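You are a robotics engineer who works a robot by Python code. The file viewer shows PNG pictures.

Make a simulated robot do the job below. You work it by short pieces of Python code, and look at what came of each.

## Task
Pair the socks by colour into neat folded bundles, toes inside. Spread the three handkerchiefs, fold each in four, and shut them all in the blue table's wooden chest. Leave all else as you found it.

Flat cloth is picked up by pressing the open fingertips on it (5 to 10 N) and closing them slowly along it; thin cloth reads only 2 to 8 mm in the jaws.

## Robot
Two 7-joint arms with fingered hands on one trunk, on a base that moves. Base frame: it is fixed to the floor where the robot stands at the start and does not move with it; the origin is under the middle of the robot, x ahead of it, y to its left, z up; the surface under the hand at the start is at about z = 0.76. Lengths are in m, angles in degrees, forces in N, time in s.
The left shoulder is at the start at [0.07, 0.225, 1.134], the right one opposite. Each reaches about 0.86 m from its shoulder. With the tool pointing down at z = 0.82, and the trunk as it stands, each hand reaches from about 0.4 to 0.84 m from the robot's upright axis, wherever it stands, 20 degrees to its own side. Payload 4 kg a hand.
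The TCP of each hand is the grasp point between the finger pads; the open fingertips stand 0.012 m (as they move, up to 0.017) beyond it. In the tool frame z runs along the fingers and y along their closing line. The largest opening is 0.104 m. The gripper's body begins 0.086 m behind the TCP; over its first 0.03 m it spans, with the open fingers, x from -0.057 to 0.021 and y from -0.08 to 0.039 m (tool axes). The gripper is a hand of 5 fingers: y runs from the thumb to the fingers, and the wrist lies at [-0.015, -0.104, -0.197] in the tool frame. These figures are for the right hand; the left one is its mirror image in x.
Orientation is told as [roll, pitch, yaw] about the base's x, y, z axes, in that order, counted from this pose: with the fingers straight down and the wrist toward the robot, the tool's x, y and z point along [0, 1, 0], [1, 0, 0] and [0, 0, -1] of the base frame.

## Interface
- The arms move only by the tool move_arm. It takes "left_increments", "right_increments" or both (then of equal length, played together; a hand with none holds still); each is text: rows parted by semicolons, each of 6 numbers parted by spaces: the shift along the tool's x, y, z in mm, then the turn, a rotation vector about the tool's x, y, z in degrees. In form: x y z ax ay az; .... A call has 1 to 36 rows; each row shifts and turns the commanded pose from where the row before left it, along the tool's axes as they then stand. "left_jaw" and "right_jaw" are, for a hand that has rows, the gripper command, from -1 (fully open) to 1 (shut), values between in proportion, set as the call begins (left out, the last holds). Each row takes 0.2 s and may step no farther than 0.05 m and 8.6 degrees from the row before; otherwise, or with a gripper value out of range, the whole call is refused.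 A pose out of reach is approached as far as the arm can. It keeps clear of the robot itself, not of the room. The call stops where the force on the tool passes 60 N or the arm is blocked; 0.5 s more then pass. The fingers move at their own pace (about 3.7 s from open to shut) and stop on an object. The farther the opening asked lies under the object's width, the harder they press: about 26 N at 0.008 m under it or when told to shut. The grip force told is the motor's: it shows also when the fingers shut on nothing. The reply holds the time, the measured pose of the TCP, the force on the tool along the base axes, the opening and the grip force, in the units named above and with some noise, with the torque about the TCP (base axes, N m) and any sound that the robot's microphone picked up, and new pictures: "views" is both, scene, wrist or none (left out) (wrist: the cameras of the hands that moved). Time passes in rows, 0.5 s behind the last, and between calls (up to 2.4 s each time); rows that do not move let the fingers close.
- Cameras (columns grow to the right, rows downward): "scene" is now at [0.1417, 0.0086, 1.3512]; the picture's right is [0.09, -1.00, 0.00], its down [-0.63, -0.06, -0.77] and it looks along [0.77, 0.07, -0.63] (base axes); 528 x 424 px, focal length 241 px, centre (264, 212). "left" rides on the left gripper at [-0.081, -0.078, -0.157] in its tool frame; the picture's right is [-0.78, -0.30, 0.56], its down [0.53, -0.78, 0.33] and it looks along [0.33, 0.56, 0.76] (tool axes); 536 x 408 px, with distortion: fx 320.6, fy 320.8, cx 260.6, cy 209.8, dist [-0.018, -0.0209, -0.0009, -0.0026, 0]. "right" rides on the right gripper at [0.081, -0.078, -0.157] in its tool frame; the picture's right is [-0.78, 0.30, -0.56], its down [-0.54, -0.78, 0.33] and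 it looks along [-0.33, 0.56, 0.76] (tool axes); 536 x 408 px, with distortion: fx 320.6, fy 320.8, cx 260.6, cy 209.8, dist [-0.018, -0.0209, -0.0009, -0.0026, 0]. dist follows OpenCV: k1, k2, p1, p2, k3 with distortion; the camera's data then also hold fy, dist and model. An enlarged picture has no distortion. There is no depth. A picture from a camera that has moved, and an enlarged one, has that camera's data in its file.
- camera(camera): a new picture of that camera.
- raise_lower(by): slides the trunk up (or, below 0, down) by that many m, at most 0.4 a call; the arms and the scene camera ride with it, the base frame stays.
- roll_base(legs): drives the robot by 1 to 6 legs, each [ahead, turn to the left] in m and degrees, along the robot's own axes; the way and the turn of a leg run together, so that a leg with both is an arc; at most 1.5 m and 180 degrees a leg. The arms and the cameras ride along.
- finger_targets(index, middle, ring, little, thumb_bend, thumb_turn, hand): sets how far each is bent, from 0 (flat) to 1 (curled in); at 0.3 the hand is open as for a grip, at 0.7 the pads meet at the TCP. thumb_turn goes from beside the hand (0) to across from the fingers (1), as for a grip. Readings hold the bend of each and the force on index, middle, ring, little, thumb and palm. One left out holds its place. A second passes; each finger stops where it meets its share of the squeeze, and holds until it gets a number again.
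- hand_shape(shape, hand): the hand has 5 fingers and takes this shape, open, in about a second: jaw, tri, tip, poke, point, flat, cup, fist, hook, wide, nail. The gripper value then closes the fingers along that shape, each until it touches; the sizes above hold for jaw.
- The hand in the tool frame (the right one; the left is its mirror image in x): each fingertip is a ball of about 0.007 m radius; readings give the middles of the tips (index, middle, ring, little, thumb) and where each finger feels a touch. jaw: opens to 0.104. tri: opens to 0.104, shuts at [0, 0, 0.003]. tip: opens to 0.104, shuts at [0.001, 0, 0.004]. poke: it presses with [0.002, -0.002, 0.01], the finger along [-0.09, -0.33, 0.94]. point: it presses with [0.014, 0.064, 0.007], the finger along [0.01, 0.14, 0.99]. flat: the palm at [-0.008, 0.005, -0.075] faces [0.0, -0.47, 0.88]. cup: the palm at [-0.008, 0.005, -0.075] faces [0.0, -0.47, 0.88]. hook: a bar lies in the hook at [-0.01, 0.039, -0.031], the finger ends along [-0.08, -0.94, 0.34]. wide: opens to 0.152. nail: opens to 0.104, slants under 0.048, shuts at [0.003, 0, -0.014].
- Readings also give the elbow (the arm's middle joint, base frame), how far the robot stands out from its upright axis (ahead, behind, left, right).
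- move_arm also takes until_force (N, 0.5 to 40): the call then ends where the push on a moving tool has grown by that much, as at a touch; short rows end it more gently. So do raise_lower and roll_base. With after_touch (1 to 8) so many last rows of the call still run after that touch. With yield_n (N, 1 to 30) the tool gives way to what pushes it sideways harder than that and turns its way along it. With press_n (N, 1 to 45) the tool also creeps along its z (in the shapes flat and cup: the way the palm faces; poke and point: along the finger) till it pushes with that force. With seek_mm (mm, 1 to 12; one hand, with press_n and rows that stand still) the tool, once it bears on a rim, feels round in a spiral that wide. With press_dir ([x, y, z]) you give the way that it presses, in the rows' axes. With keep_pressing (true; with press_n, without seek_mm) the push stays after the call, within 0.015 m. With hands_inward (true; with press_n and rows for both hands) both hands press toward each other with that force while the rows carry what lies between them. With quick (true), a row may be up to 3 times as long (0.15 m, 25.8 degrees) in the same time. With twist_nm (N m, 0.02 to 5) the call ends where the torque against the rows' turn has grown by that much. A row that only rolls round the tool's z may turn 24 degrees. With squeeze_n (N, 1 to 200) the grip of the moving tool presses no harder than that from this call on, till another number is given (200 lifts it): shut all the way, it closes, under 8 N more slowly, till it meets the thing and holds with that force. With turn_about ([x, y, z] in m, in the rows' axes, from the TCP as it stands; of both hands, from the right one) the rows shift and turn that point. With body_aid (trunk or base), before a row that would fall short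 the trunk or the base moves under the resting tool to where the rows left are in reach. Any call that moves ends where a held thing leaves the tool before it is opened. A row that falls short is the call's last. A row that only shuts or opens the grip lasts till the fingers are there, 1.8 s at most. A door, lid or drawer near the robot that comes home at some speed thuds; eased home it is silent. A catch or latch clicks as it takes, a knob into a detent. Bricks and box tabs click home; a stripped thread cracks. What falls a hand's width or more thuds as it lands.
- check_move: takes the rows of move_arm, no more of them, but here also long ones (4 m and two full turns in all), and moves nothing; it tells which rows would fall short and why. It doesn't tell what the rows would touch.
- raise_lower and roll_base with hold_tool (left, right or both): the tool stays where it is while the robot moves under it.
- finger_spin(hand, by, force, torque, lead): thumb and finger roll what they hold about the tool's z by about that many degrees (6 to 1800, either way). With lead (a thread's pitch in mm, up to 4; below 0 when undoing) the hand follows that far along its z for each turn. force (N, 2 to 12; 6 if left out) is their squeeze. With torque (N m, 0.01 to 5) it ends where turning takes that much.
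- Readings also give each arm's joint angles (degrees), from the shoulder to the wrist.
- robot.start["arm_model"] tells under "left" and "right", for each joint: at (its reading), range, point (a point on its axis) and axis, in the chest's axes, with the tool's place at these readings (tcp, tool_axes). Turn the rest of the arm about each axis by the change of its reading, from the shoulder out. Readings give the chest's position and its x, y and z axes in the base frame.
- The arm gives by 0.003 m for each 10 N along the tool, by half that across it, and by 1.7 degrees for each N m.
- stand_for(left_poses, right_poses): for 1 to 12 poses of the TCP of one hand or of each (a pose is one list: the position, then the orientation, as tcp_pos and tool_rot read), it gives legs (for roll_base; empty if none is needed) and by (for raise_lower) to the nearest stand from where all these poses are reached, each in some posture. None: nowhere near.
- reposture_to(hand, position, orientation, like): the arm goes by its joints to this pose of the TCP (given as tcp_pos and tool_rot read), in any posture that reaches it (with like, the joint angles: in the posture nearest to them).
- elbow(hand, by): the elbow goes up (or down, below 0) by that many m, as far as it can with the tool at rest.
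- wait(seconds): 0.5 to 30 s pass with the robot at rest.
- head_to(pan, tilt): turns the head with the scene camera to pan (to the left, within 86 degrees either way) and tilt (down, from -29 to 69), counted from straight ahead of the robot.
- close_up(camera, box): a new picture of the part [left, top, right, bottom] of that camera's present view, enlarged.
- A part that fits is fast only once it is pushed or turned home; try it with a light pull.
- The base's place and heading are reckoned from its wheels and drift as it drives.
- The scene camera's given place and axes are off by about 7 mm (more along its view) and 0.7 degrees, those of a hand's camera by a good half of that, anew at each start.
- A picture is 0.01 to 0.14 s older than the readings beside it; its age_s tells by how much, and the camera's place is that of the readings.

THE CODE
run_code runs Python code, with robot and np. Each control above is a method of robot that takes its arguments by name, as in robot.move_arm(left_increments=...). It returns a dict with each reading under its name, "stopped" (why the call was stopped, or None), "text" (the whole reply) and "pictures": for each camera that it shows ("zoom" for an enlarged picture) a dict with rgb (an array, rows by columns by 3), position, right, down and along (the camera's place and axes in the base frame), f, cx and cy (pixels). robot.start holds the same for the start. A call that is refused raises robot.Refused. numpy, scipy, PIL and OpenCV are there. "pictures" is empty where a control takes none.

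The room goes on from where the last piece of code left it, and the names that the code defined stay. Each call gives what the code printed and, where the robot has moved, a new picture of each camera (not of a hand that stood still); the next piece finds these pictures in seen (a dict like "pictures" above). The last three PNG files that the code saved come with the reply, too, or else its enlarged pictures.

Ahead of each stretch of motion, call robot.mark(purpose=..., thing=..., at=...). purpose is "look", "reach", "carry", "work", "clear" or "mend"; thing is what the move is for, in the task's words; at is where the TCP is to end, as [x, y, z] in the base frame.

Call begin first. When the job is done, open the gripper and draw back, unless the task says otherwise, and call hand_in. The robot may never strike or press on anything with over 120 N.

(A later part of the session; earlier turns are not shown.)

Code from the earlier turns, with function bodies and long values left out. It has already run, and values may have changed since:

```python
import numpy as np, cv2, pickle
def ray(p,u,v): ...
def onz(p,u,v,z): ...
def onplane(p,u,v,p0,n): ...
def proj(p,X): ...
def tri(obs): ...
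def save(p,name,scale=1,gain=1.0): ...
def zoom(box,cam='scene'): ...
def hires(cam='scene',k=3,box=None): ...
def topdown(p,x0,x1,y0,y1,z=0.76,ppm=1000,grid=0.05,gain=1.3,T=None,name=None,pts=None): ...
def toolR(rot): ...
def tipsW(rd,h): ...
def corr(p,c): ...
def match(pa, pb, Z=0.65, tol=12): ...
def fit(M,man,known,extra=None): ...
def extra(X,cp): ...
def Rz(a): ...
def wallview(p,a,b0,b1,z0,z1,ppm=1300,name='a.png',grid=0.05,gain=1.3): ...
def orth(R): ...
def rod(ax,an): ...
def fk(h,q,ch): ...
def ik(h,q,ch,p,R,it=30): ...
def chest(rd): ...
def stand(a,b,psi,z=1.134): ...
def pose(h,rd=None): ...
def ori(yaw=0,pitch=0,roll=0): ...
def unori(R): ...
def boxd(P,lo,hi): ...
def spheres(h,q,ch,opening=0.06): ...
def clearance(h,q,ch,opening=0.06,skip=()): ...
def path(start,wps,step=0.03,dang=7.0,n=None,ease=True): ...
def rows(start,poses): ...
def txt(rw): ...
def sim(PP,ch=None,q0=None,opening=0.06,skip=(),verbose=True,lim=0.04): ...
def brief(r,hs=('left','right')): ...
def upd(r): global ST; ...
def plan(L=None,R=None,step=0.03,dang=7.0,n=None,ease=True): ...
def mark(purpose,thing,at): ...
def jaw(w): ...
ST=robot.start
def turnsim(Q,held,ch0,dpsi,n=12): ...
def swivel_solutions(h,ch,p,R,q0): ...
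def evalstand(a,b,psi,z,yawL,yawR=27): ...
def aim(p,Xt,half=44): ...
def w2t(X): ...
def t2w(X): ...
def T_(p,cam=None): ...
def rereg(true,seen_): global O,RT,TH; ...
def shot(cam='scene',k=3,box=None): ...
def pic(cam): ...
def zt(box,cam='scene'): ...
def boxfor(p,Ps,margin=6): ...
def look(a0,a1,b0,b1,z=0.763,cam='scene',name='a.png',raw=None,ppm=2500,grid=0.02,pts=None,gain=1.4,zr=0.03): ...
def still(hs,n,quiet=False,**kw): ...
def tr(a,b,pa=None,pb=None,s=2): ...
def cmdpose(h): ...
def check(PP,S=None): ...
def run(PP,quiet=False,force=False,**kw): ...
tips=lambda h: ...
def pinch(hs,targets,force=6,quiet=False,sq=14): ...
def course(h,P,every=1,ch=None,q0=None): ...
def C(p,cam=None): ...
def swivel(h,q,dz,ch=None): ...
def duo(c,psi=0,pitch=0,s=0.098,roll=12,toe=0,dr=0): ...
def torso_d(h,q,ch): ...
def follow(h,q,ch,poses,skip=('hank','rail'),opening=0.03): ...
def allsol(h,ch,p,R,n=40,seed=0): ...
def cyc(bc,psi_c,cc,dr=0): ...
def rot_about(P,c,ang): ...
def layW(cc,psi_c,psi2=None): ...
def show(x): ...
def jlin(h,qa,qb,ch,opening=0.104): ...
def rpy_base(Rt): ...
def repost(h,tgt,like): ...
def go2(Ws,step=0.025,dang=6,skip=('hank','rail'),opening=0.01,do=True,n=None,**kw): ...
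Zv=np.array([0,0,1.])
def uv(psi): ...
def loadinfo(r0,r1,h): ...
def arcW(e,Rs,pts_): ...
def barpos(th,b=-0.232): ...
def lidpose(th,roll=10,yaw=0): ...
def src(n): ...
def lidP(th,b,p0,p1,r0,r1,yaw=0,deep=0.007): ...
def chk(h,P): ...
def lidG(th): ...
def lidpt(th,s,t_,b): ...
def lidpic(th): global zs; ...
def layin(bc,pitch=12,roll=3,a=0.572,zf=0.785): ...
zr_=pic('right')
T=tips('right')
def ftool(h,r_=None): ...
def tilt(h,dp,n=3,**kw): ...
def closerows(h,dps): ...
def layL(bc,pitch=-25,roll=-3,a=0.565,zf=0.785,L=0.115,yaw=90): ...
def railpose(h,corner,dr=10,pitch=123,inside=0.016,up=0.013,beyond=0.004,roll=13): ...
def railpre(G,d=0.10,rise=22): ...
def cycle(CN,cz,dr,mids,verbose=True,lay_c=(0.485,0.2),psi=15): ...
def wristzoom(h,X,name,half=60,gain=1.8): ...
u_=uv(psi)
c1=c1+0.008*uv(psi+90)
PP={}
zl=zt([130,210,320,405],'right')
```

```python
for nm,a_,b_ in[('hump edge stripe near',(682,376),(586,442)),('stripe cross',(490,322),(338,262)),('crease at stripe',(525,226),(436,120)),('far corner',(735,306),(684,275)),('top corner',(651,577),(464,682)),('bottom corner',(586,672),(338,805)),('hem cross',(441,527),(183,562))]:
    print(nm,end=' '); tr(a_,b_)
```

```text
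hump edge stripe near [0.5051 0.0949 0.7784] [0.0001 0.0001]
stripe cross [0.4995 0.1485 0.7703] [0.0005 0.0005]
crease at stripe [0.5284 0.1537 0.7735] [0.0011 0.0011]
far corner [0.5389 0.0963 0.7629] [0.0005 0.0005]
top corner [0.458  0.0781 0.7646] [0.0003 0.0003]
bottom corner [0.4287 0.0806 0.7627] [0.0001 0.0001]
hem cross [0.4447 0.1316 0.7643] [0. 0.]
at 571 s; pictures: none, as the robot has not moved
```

```python
SP=np.array([0.504,0.110,0.774]); SR=ori(14,0.4,0); us=uv(14)
WL=[(np.array([0.48,0.34,0.88]),ori(5,-8,-6)),(np.array([0.45,0.355,0.90]),ori(0,8,-5))]
WR=[(np.array([0.52,0.114,0.825]),ori(14,-9,3)),(SP+0.028*Zv,SR),(SP+0.002*Zv,SR)]
PP=plan(L=WL,R=WR,step=0.014,dang=5); sim(PP,opening=0.036)
mark('mend','green handkerchief',SP)
r=run(PP,right_jaw=jaw(0.036),quiet=True); ftool('right')
r=still('right',5,press_n=8,quiet=True); ftool('right')
zl=zt([130,170,340,380],'right'); save(zl,'b.png',2,1.9)
```

```text
left n 9 err 0.0000 q [ 24.  37. -19.  88.  57. -58. -14.] elbow [0.022 0.307 1.038] max b 0.307 {}
right n 9 err 0.0001 q [ 30.   2. -60.  74.  -9. -76.  73.] elbow [ 0.355 -0.236  0.996] max b -0.203 {'table': (0.034, 'thumb', 8)}
between arms (np.float64(0.026), 'cam', 'cam', 0)
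right [0.5033 0.1098 0.7764] [14.   0.3  0.1] Ft [-3.1 -0.5 -0.9] Mt [-0.31  0.47 -0.33] tip z [ 2.1  1.9  6.5 18.4  3.8]
right [0.5042 0.1104 0.7716] [14.   0.6  0.2] Ft [-2.8 -1.2 -8.4] Mt [-0.41  0.11 -0.24] tip z [-2.5 -2.8  1.8 13.6 -1.2]
at 575 s; pictures: scene, right, left, b.png
```

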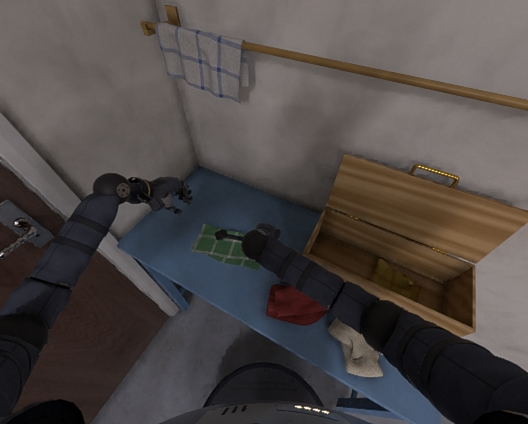

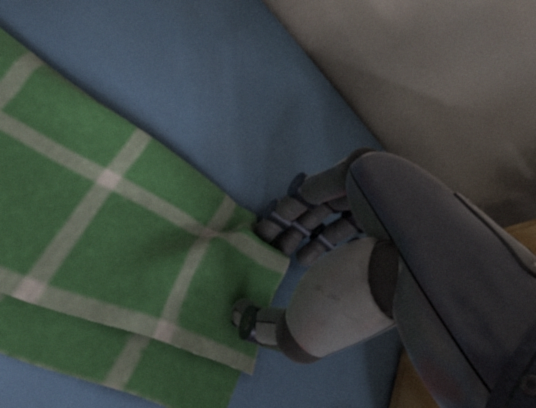

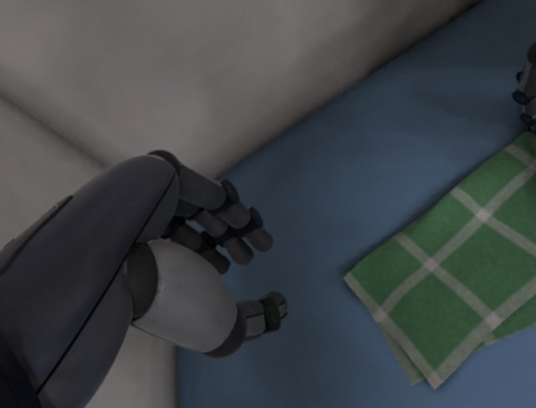

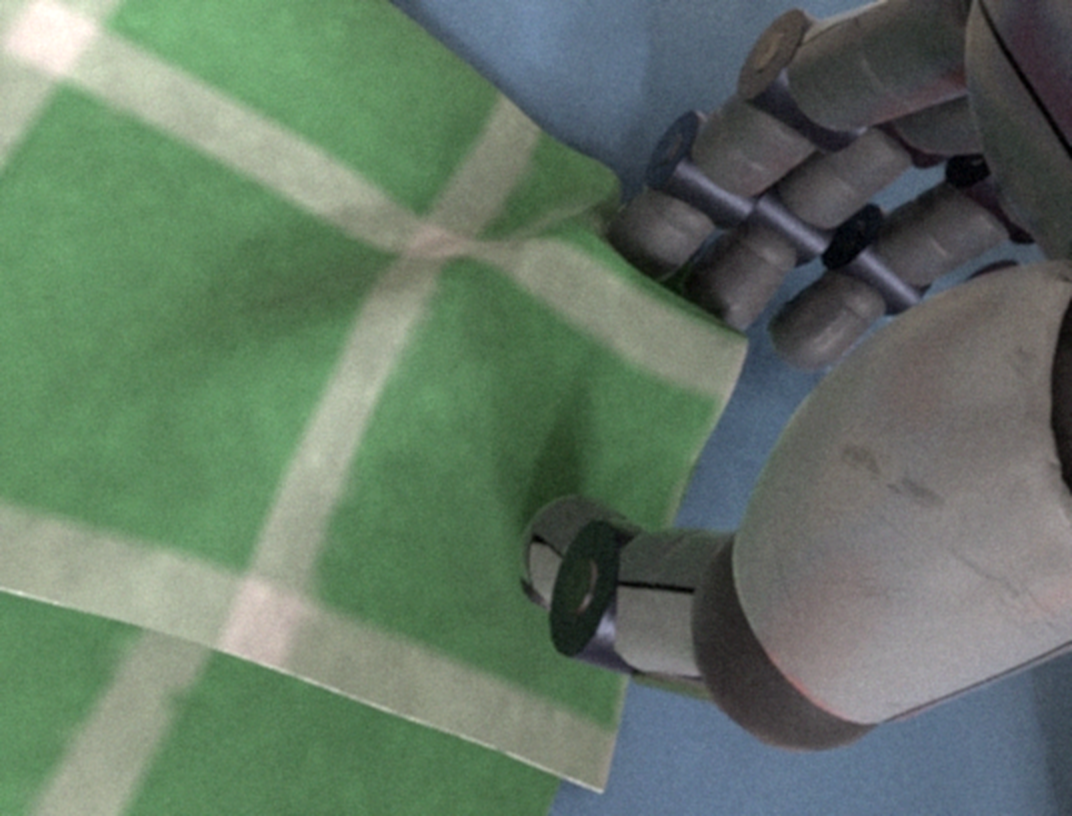

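```python
r=tilt('right',0.5,n=1,press_n=8); ftool('right')
r=upd(robot.move_arm(right_increments='0 -2.5 0 0 0 0; 0 -3 0 0 0 0; 0 -3 0 0 0 0; 0 -3 0 0 0 0; 0 -2.5 0 0 0 0; 0 -1 0 0 0 0; 0 0 0 0 0 0',right_jaw=jaw(0.066),press_n=8)); brief(r,['right']); ftool('right')
zl=pic('right'); save(zl,'b.png',2,1.7)
zL=pic('left'); save(zL,'a.png',2,1.7)
```

```text
right [0.5037 0.1105 0.7722] [14.   1.   0.4] Ft [-1.8 -2.3 -9.2] Mt [-0.46  0.04 -0.14] tip z [-1.8 -2.   2.5 14.3 -1.2]
t 578.0 stopped None {'right_touch': [None, [-0.0077, 0.0395, 0.0116], None, None, None]}
  right [0.4882 0.108  0.7702] [14.   0.4  0.3] F [0.0, -1.5, 8.6] w 0.065 g 0.0 [0.1, 0.4, 0.0, 0.0, 0.1, 0.0] elb [ 0.348 -0.24   0.99 ] q [28.6, 1.9, -60.6, 75.4, -10.0, -76.8, 74.3]
right [0.4882 0.108  0.7702] [14.   0.4  0.3] Ft [-1.2 -0.8 -8.6] Mt [ 0.17  0.13 -0.17] tip z [-4.  -3.8  0.5 12.3 -1.3]
at 578 s; pictures: scene, right, b.png, a.png
```

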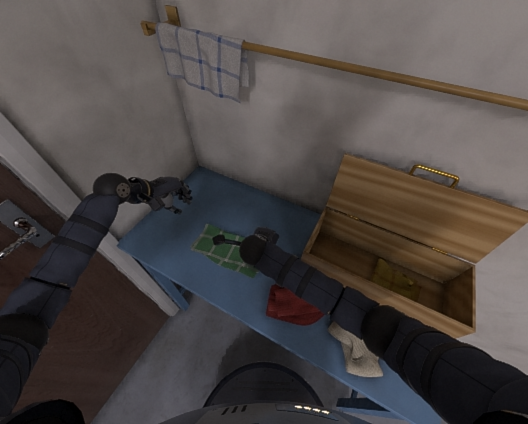

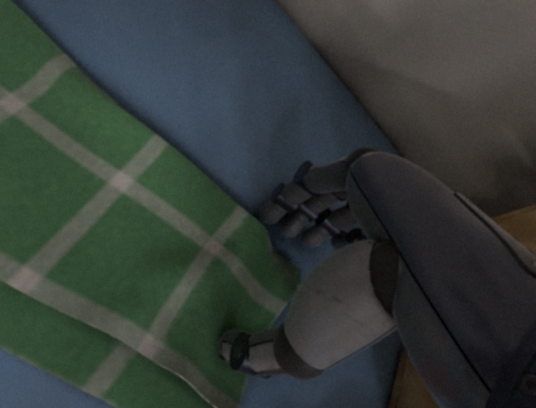

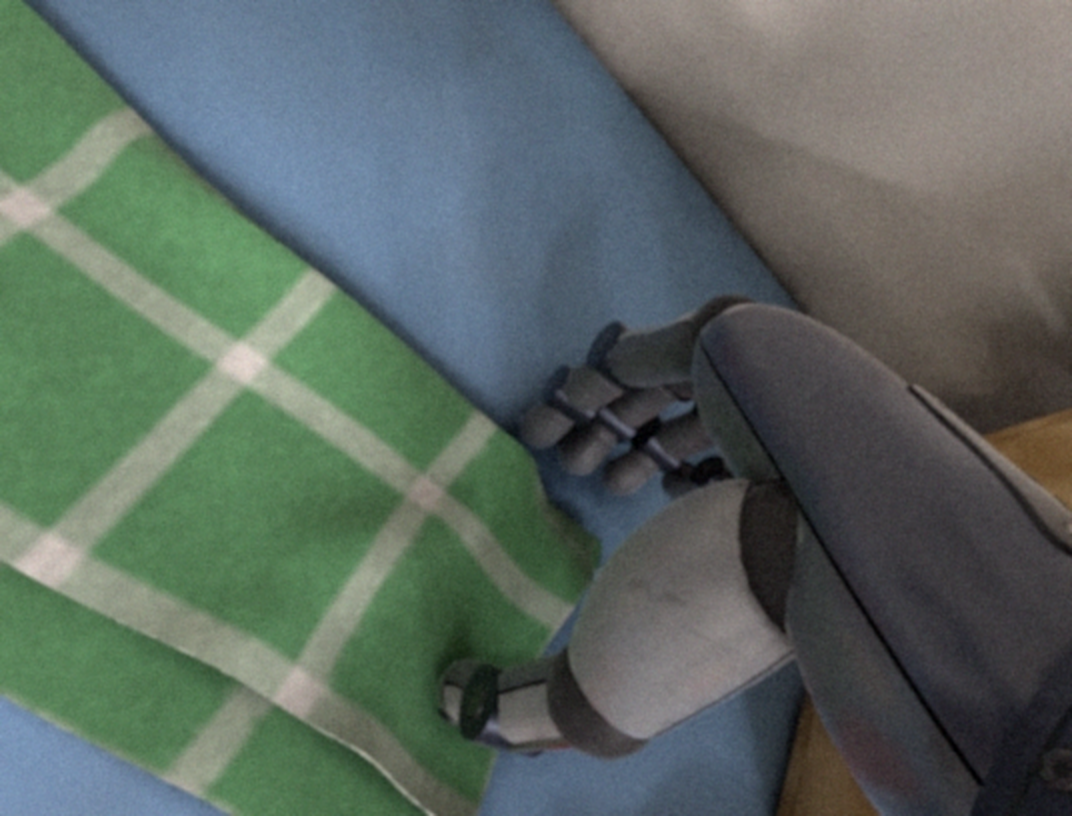

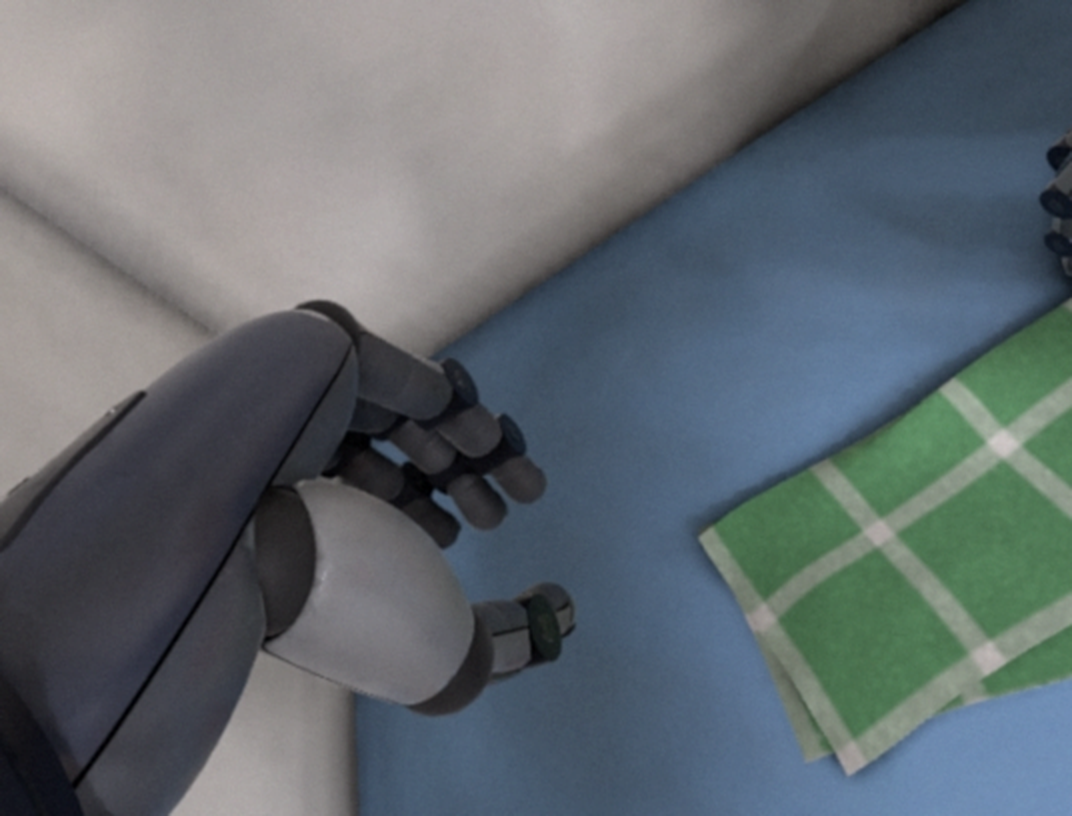

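```python
p_,R_=pose('right')
r=run(plan(R=[(p_+0.02*Zv,R_),(p_+np.array([0.0,0.0,0.06]),ori(22,0,0))],step=0.02))
zl=pic('right'); topdown(zl,0.36,0.54,0.04,0.26,z=0.764,name='a.png',ppm=4000,grid=0.02,gain=1.6)
save(zl,'b.png',2,1.7)
zs=look(0.33,0.58,0.04,0.37,z=0.764,name='c.png',ppm=3000)
```

```text
t 579.5 stopped None {}
  right [0.4885 0.1083 0.8302] [22.   0.4 -0.3] F [0.5, -0.9, -1.0] w 0.0661 g 0.1 [0.1, 0.1, 0.1, 0.0, 0.0, 0.1] elb [ 0.367 -0.252  0.997] q [30.8, 5.3, -59.2, 87.2, -4.5, -82.2, 64.0]
at 580 s; pictures: scene, right, a.png, b.png, c.png
```

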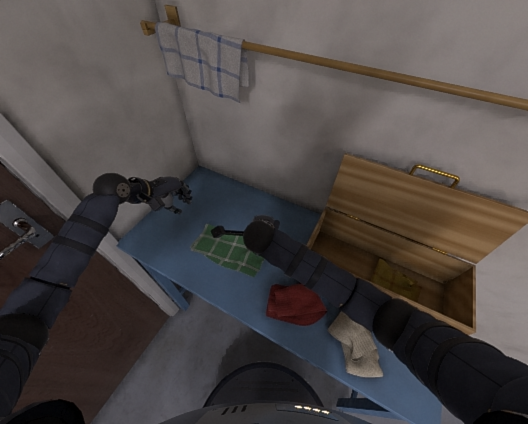

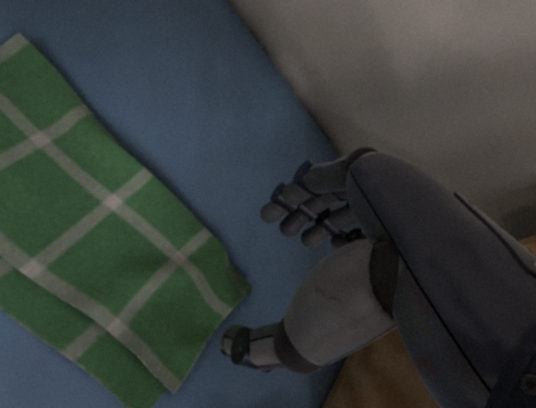

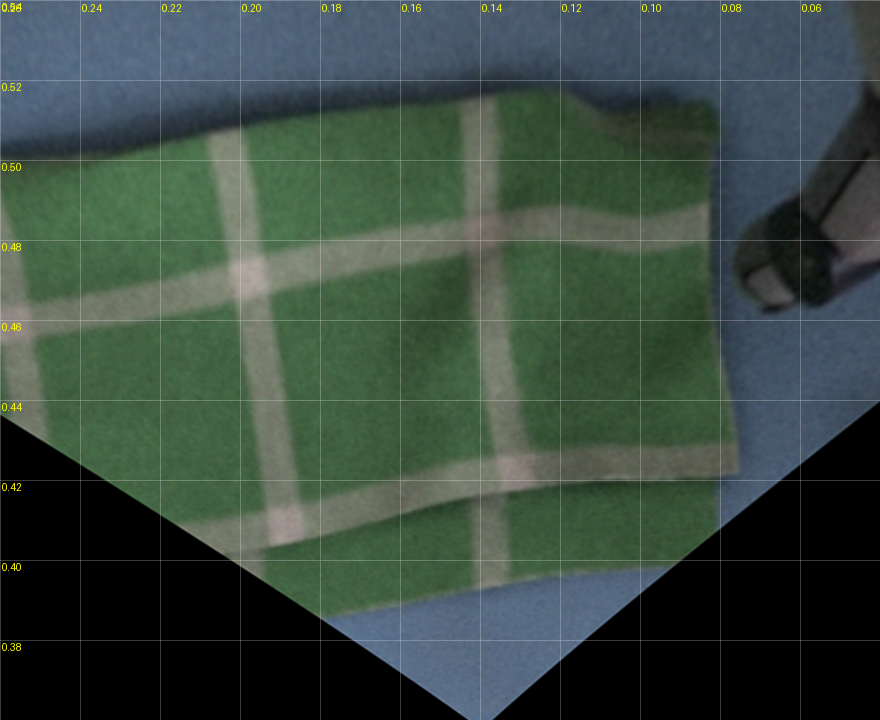

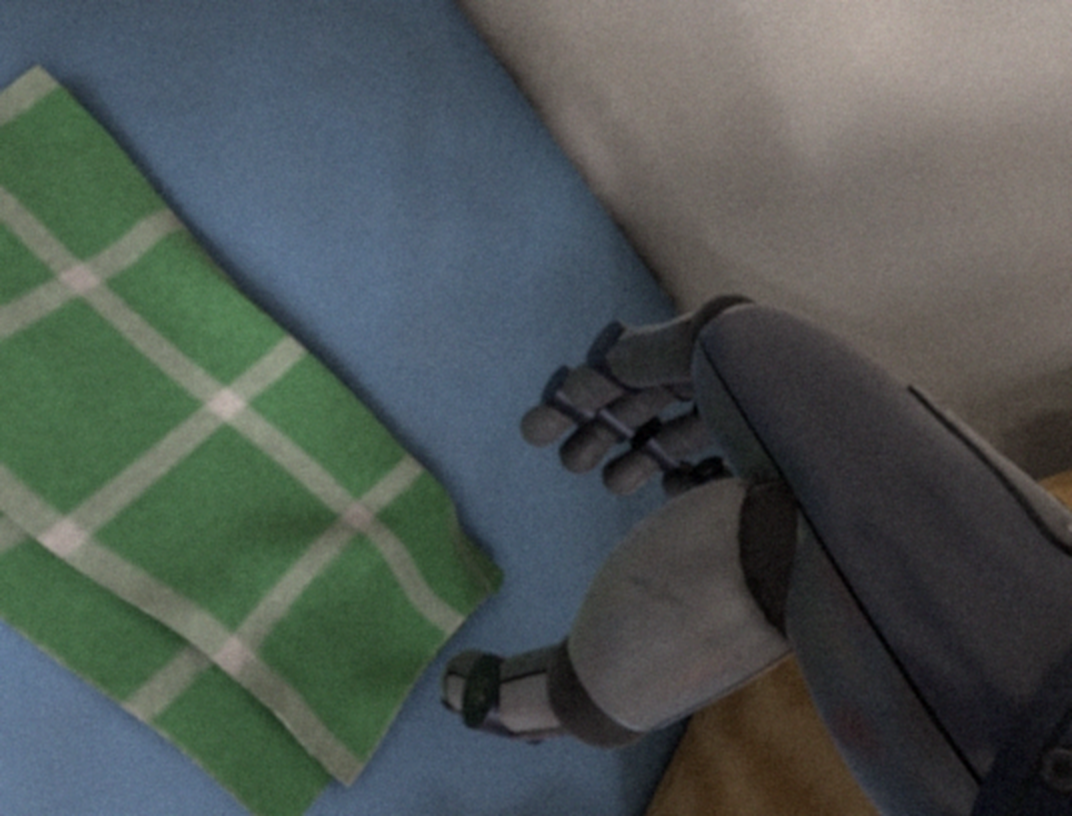

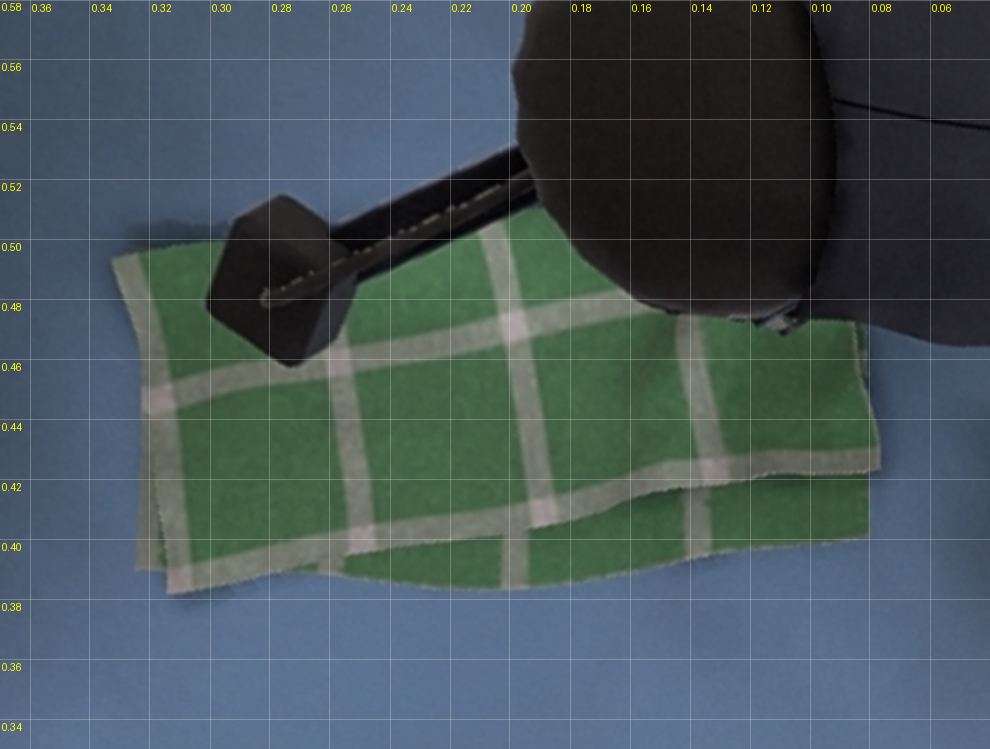

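```python
GP=np.array([0.451,0.2045,0.7755]); GR=ori(95,0.3,0)
W=[(np.array([0.468,0.165,0.845]),ori(65,0,0)),(GP+[0,0,0.03],GR),(GP+[0,0,0.002],GR)]
PP=plan(R=W,step=0.02,dang=7); sim({'right':PP['right'],'left':[pose('left')]*len(PP['right'])},opening=0.054)
mark('reach','green handkerchief',GP)
r=run(PP,right_jaw=jaw(0.054),quiet=True); ftool('right')
zr_=pic('right'); T=tips('right')
topdown(zr_,0.37,0.53,0.11,0.33,z=0.764,name='a.png',ppm=4000,grid=0.02,pts=T+[pose('right')[0]],gain=1.6)
zs=look(0.36,0.54,0.05,0.36,z=0.764,name='b.png',ppm=3000,pts=T+[pose('right')[0]])
```

```text
right n 13 err 0.0001 q [ 46.  -0. -72.  55.  58. -43. -22.] elbow [ 0.409 -0.193  1.052] max b -0.193 {'table': (0.035, 'thumb', 12)}
left n 13 err 0.0000 q [ 24.  36. -19.  88.  56. -58. -14.] elbow [0.023 0.307 1.037] max b 0.307 {}
between arms (np.float64(0.09), 'tip', 'fing', 10)
Traceback (most recent call last):
  File "code232", line 5, in <module>
    r=run(PP,right_jaw=jaw(0.054),quiet=True); ftool('right')
  File "code30", line 13, in run
    r=upd(robot.move_arm(**{h+'_increments':txt(rows(S[h],p)) for h,p in PP.items()},**kw))
          ~~~~~~~~~~~~~~^^^^^^^^^^^^^^^^^^^^^^^^^^^^^^^^^^^^^^^^^^^^^^^^^^^^^^^^^^^^^^^^^^
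Refused: row 9 steps farther than a row can; nothing moved
at 580 s; pictures: scene
```

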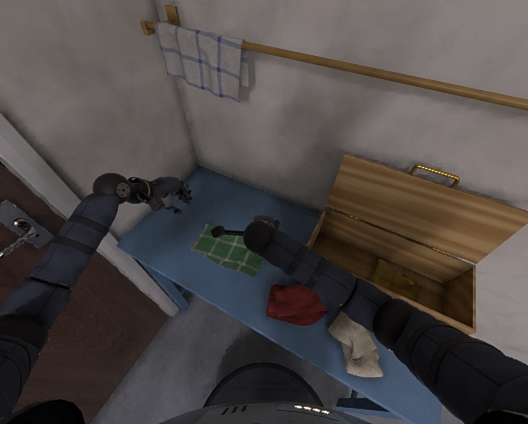

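```python
PP=plan(R=W,step=0.02,dang=6)
r=run(PP,right_jaw=jaw(0.054),quiet=True); ftool('right')
zr_=pic('right'); T=tips('right')
topdown(zr_,0.37,0.53,0.11,0.33,z=0.764,name='a.png',ppm=4000,grid=0.02,pts=T+[pose('right')[0]],gain=1.6)
zs=look(0.36,0.54,0.05,0.36,z=0.764,name='b.png',ppm=3000,pts=T+[pose('right')[0]])
```

```text
right [0.4507 0.2041 0.7777] [94.9  0.4  0.3] Ft [-0.  -2.6 -0.5] Mt [-0.39 -0.09 -0.01] tip z [ 3.7  4.1  7.9 19.4  4. ]
at 583 s; pictures: scene, right, a.png, b.png
```

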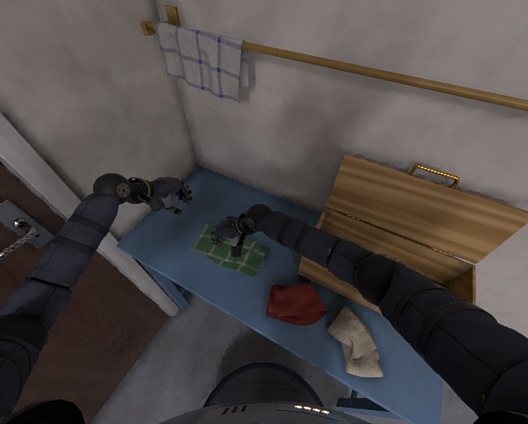

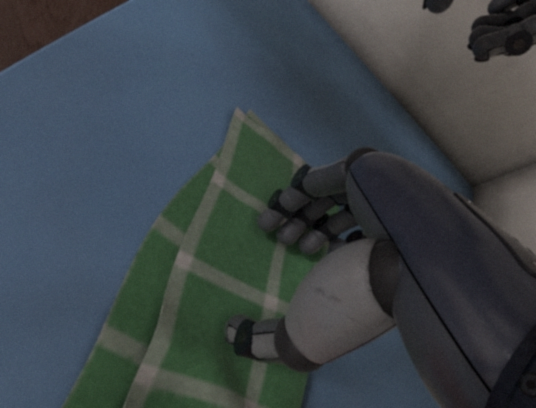

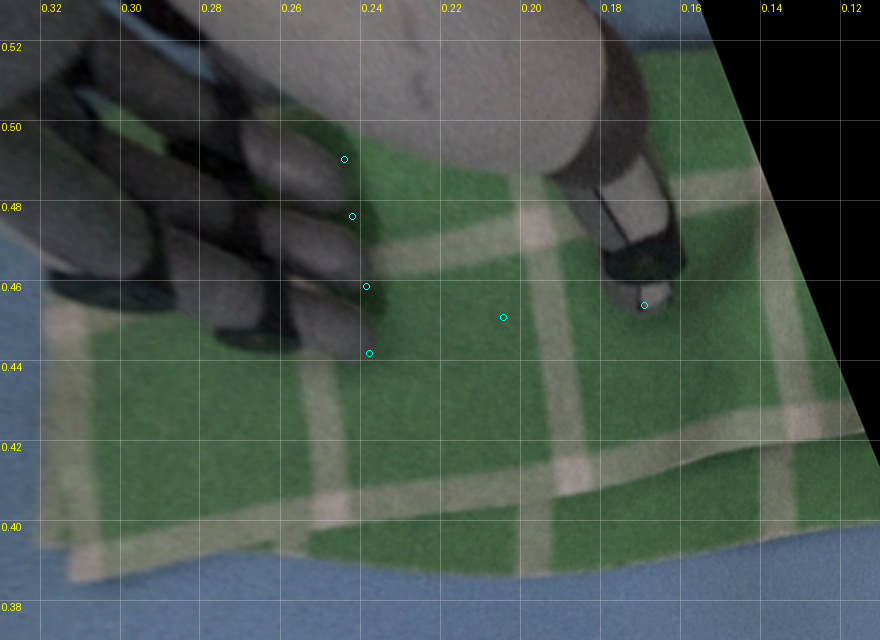

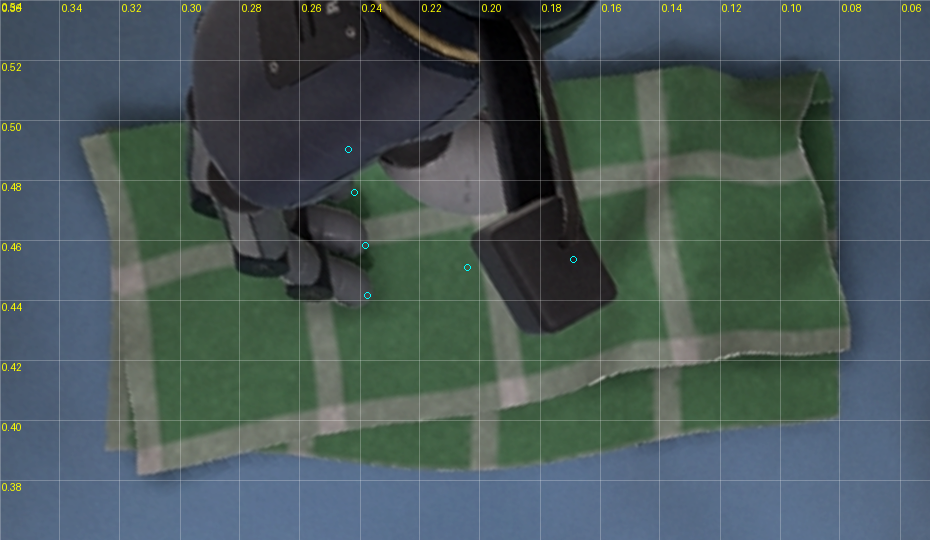

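```python
mark('work','green handkerchief',[0.451,0.2035,0.771])
run({'right':[(np.array([0.451,0.2035,0.7738]),GR)]},quiet=True); ftool('right')
r=still('right',5,press_n=10,quiet=True); ftool('right')
```

```text
right [0.4506 0.203  0.7738] [94.9  0.1 -0.4] Ft [-0.5 -1.6 -0.5] Mt [-0.16  0.03 -0.06] tip z [-0.5  0.1  4.2 15.9  0.2]
right [0.4512 0.2045 0.7714] [94.9  0.2 -0.5] Ft [  0.7  -2.2 -11.8] Mt [ 0.16 -0.3   0.1 ] tip z [-3.3 -1.7  1.9 13.6 -2.8]
at 585 s; pictures: scene, right
```

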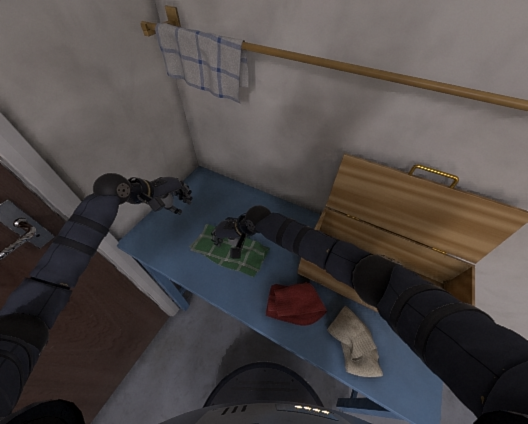

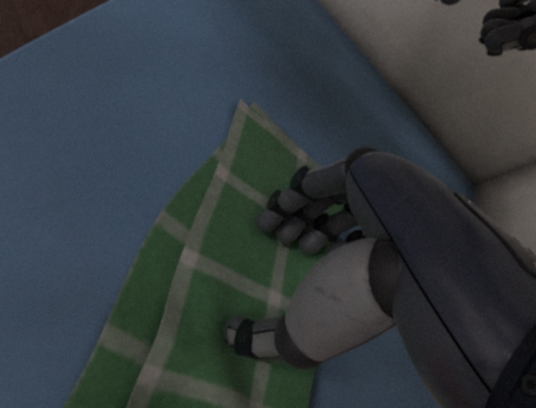

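```python
r=tilt('right',-0.4,n=2,press_n=10); ftool('right')
r=upd(robot.move_arm(right_increments=closerows('right',[0.05,0.05,0.05,0.08,0.08,0.1,0.1,0.1,0.1,0,0]),press_n=10,right_jaw=1,squeeze_n=14)); brief(r,['right']); ftool('right')
zs=look(0.36,0.54,0.05,0.36,z=0.764,name='a.png',raw='b.png',ppm=3000)
zL=pic('left'); save(zL,'c.png',2,1.6)
```

```text
right [0.4507 0.2054 0.7712] [95.  -0.  -0.3] Ft [ 0.1 -0.8 -8.5] Mt [-0.16 -0.11  0.02] tip z [-2.4 -2.1  1.3 13.9 -1.6]
t 589.2 stopped None {'left_mean force': [-0.84, -0.06, -1.39], 'right_mean force': [0.57, 0.66, 10.32]}
  right [0.4514 0.206  0.7707] [95.   0.8 -0.4] F [0.5, 1.2, 10.8] w 0.0087 g 14.2 [0.0, 0.0, 0.1, 0.0, 0.0, 0.0] elb [ 0.405 -0.19   1.05 ] q [45.7, -1.0, -71.2, 53.1, 58.1, -41.1, -23.8]
right [0.4514 0.206  0.7707] [95.   0.8 -0.4] Ft [ -1.1   1.  -10.8] Mt [-0.06 -0.11  0.09] tip z [-1.9 -2.1  0.1 12.9  0.8]
at 589 s; pictures: scene, right, a.png, b.png, c.png
```

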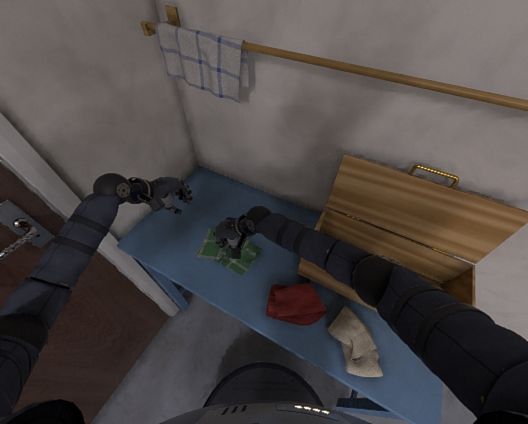

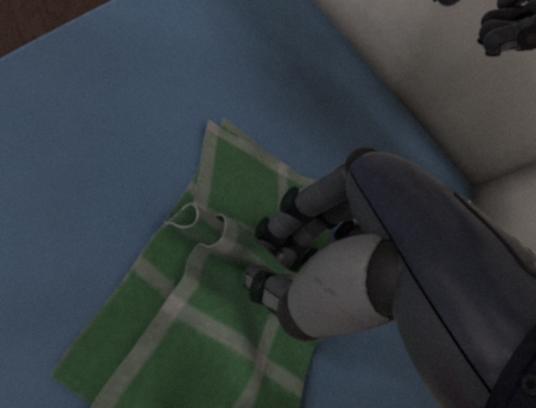

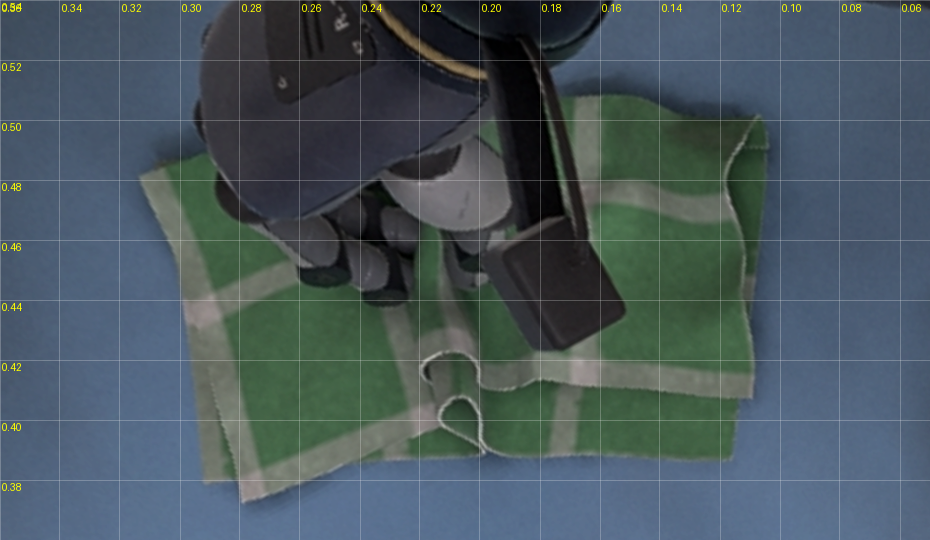

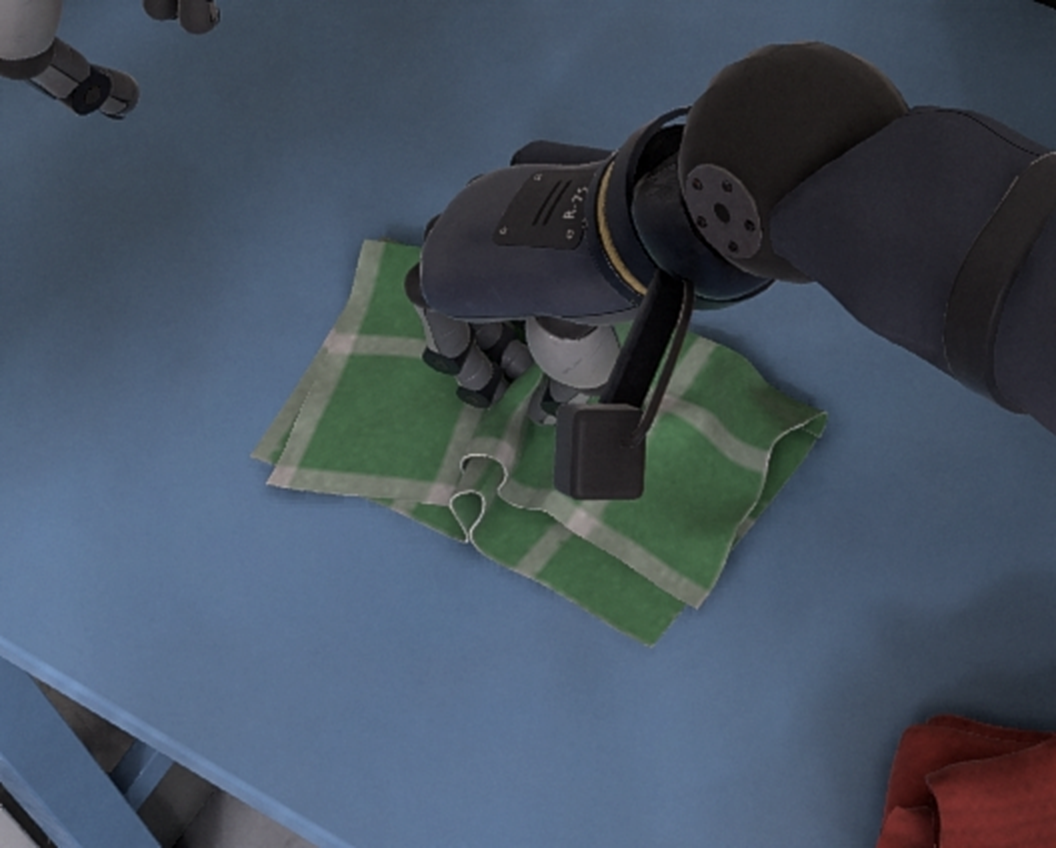

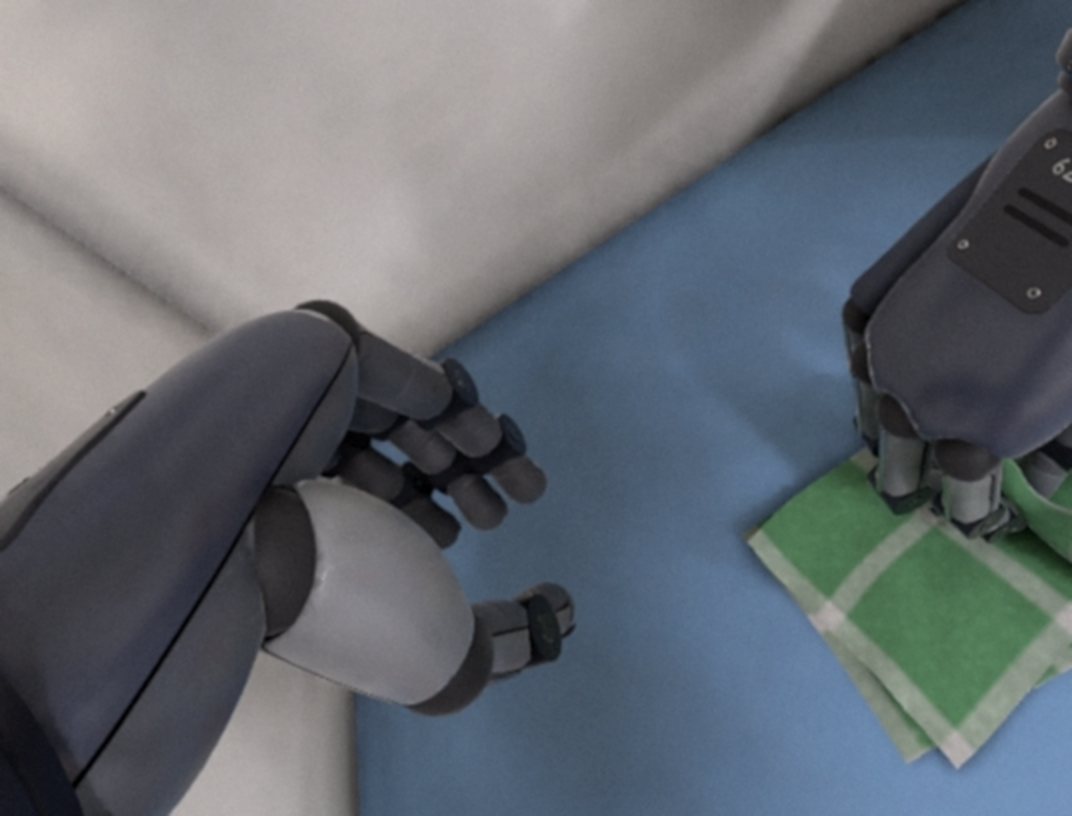

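```python
print(ST['right_fingertips'])
p_,R_=cmdpose('right'); print(p_)
r=run({'right':[(p_+[0,0,0.0025],R_),(p_+[0,0,0.0035],R_),(p_+[0,0,0.0035],R_),(p_+[0,0,0.0035],R_)]},right_jaw=1,squeeze_n=16); ftool('right')
print(ST['right_fingertips'])
zl=zt([150,160,350,360],'right'); save(zl,'b.png',2,1.9)
```

```text
[[0.0057, 0.0092, 0.0027], [-0.0107, 0.0105, 0.003], [-0.0277, 0.0061, 0.0009], [-0.0421, 0.0085, -0.0118], [0.0007, -0.005, -0.0002]]
[0.4513 0.203  0.7635]
t 590.5 stopped None {'left_mean force': [-0.78, -0.96, -1.07], 'right_mean force': [0.19, 0.26, 5.19]}
  right [0.4513 0.2046 0.7714] [95.   0.7 -0.1] F [0.1, 0.1, 5.1] w 0.0053 g 16.0 [0.1, 0.0, 0.0, 0.1, 0.0, 0.0] elb [ 0.406 -0.191  1.05 ] q [45.6, -0.7, -71.1, 53.6, 58.1, -41.5, -23.7]
right [0.4513 0.2046 0.7714] [95.   0.7 -0.1] Ft [-0.1  0.1 -5.1] Mt [-0.13 -0.13  0.06] tip z [-2.6 -1.7  0.7 14.2  0.8]
[[0.0068, 0.0097, 0.0041], [-0.0107, 0.0095, 0.0032], [-0.0274, 0.0032, 0.0008], [-0.0418, 0.0063, -0.0127], [0.0013, -0.0053, 0.0005]]
at 591 s; pictures: scene, b.png
```

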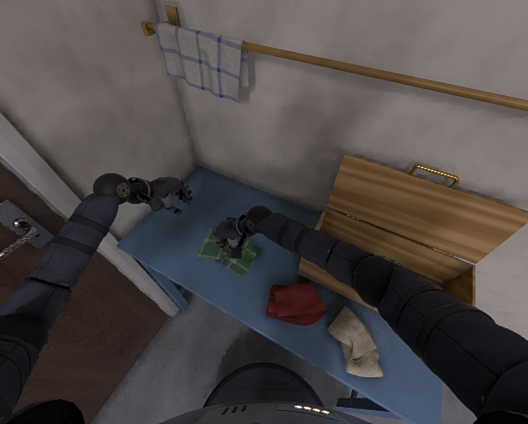

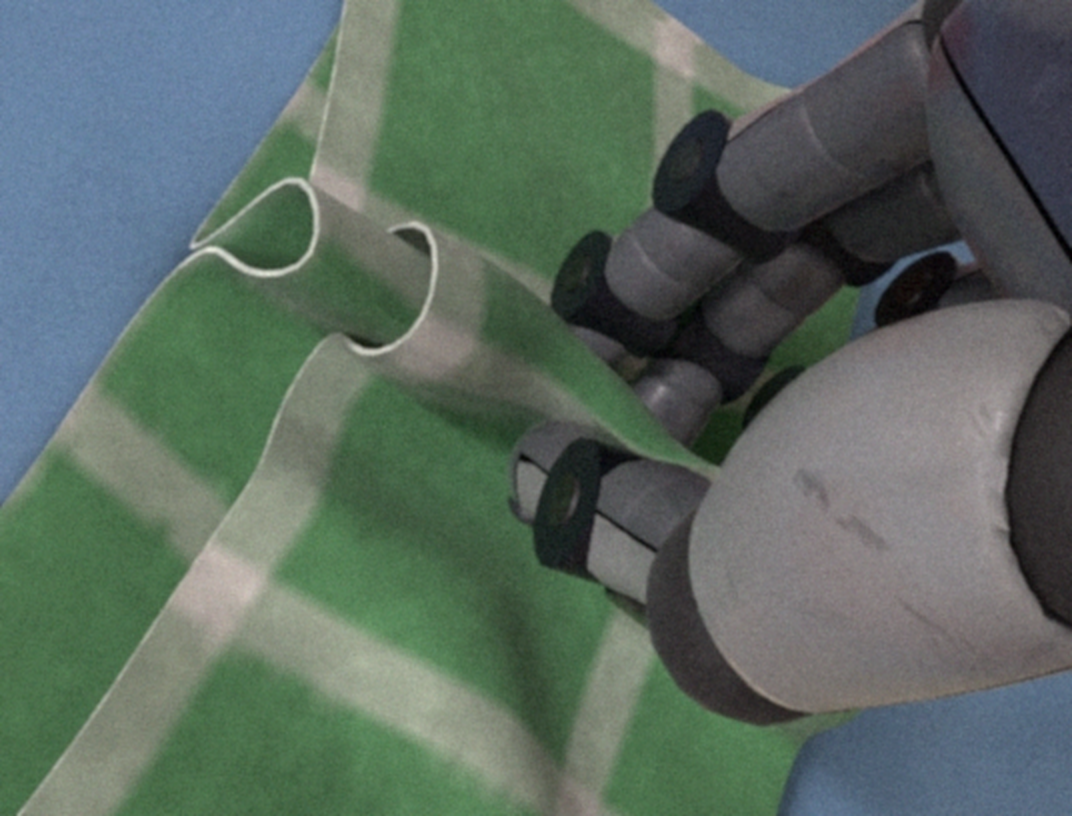

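```python
p_,R_=cmdpose('right')
mark('work','green handkerchief',[0.451,0.2035,0.925])
P=[(np.array([p_[0],p_[1],z]),R_) for z in(0.770,0.772,0.774,0.778,0.786,0.798,0.813,0.83,0.85,0.87,0.89,0.91,0.925)]
r=run({'right':P})
zs=look(0.36,0.54,0.10,0.33,z=0.77,name=None,raw='b.png',zr=0.17)
zL=pic('left'); save(zL,'c.png',2,1.4)
zl=zt([80,170,380,400],'right'); save(zl,'a.png',2,1.9)
```

```text
t 593.5 stopped None {}
  right [0.4507 0.2034 0.9256] [94.9  0.4 -0.1] F [0.6, -0.2, -0.4] w 0.0046 g 16.0 [0.0, 0.0, 0.0, 0.1, 0.1, 0.0] elb [ 0.455 -0.209  1.094] q [55.2, 5.9, -67.6, 77.6, 55.9, -60.3, -6.6]
at 594 s; pictures: scene, right, b.png, c.png, a.png
```

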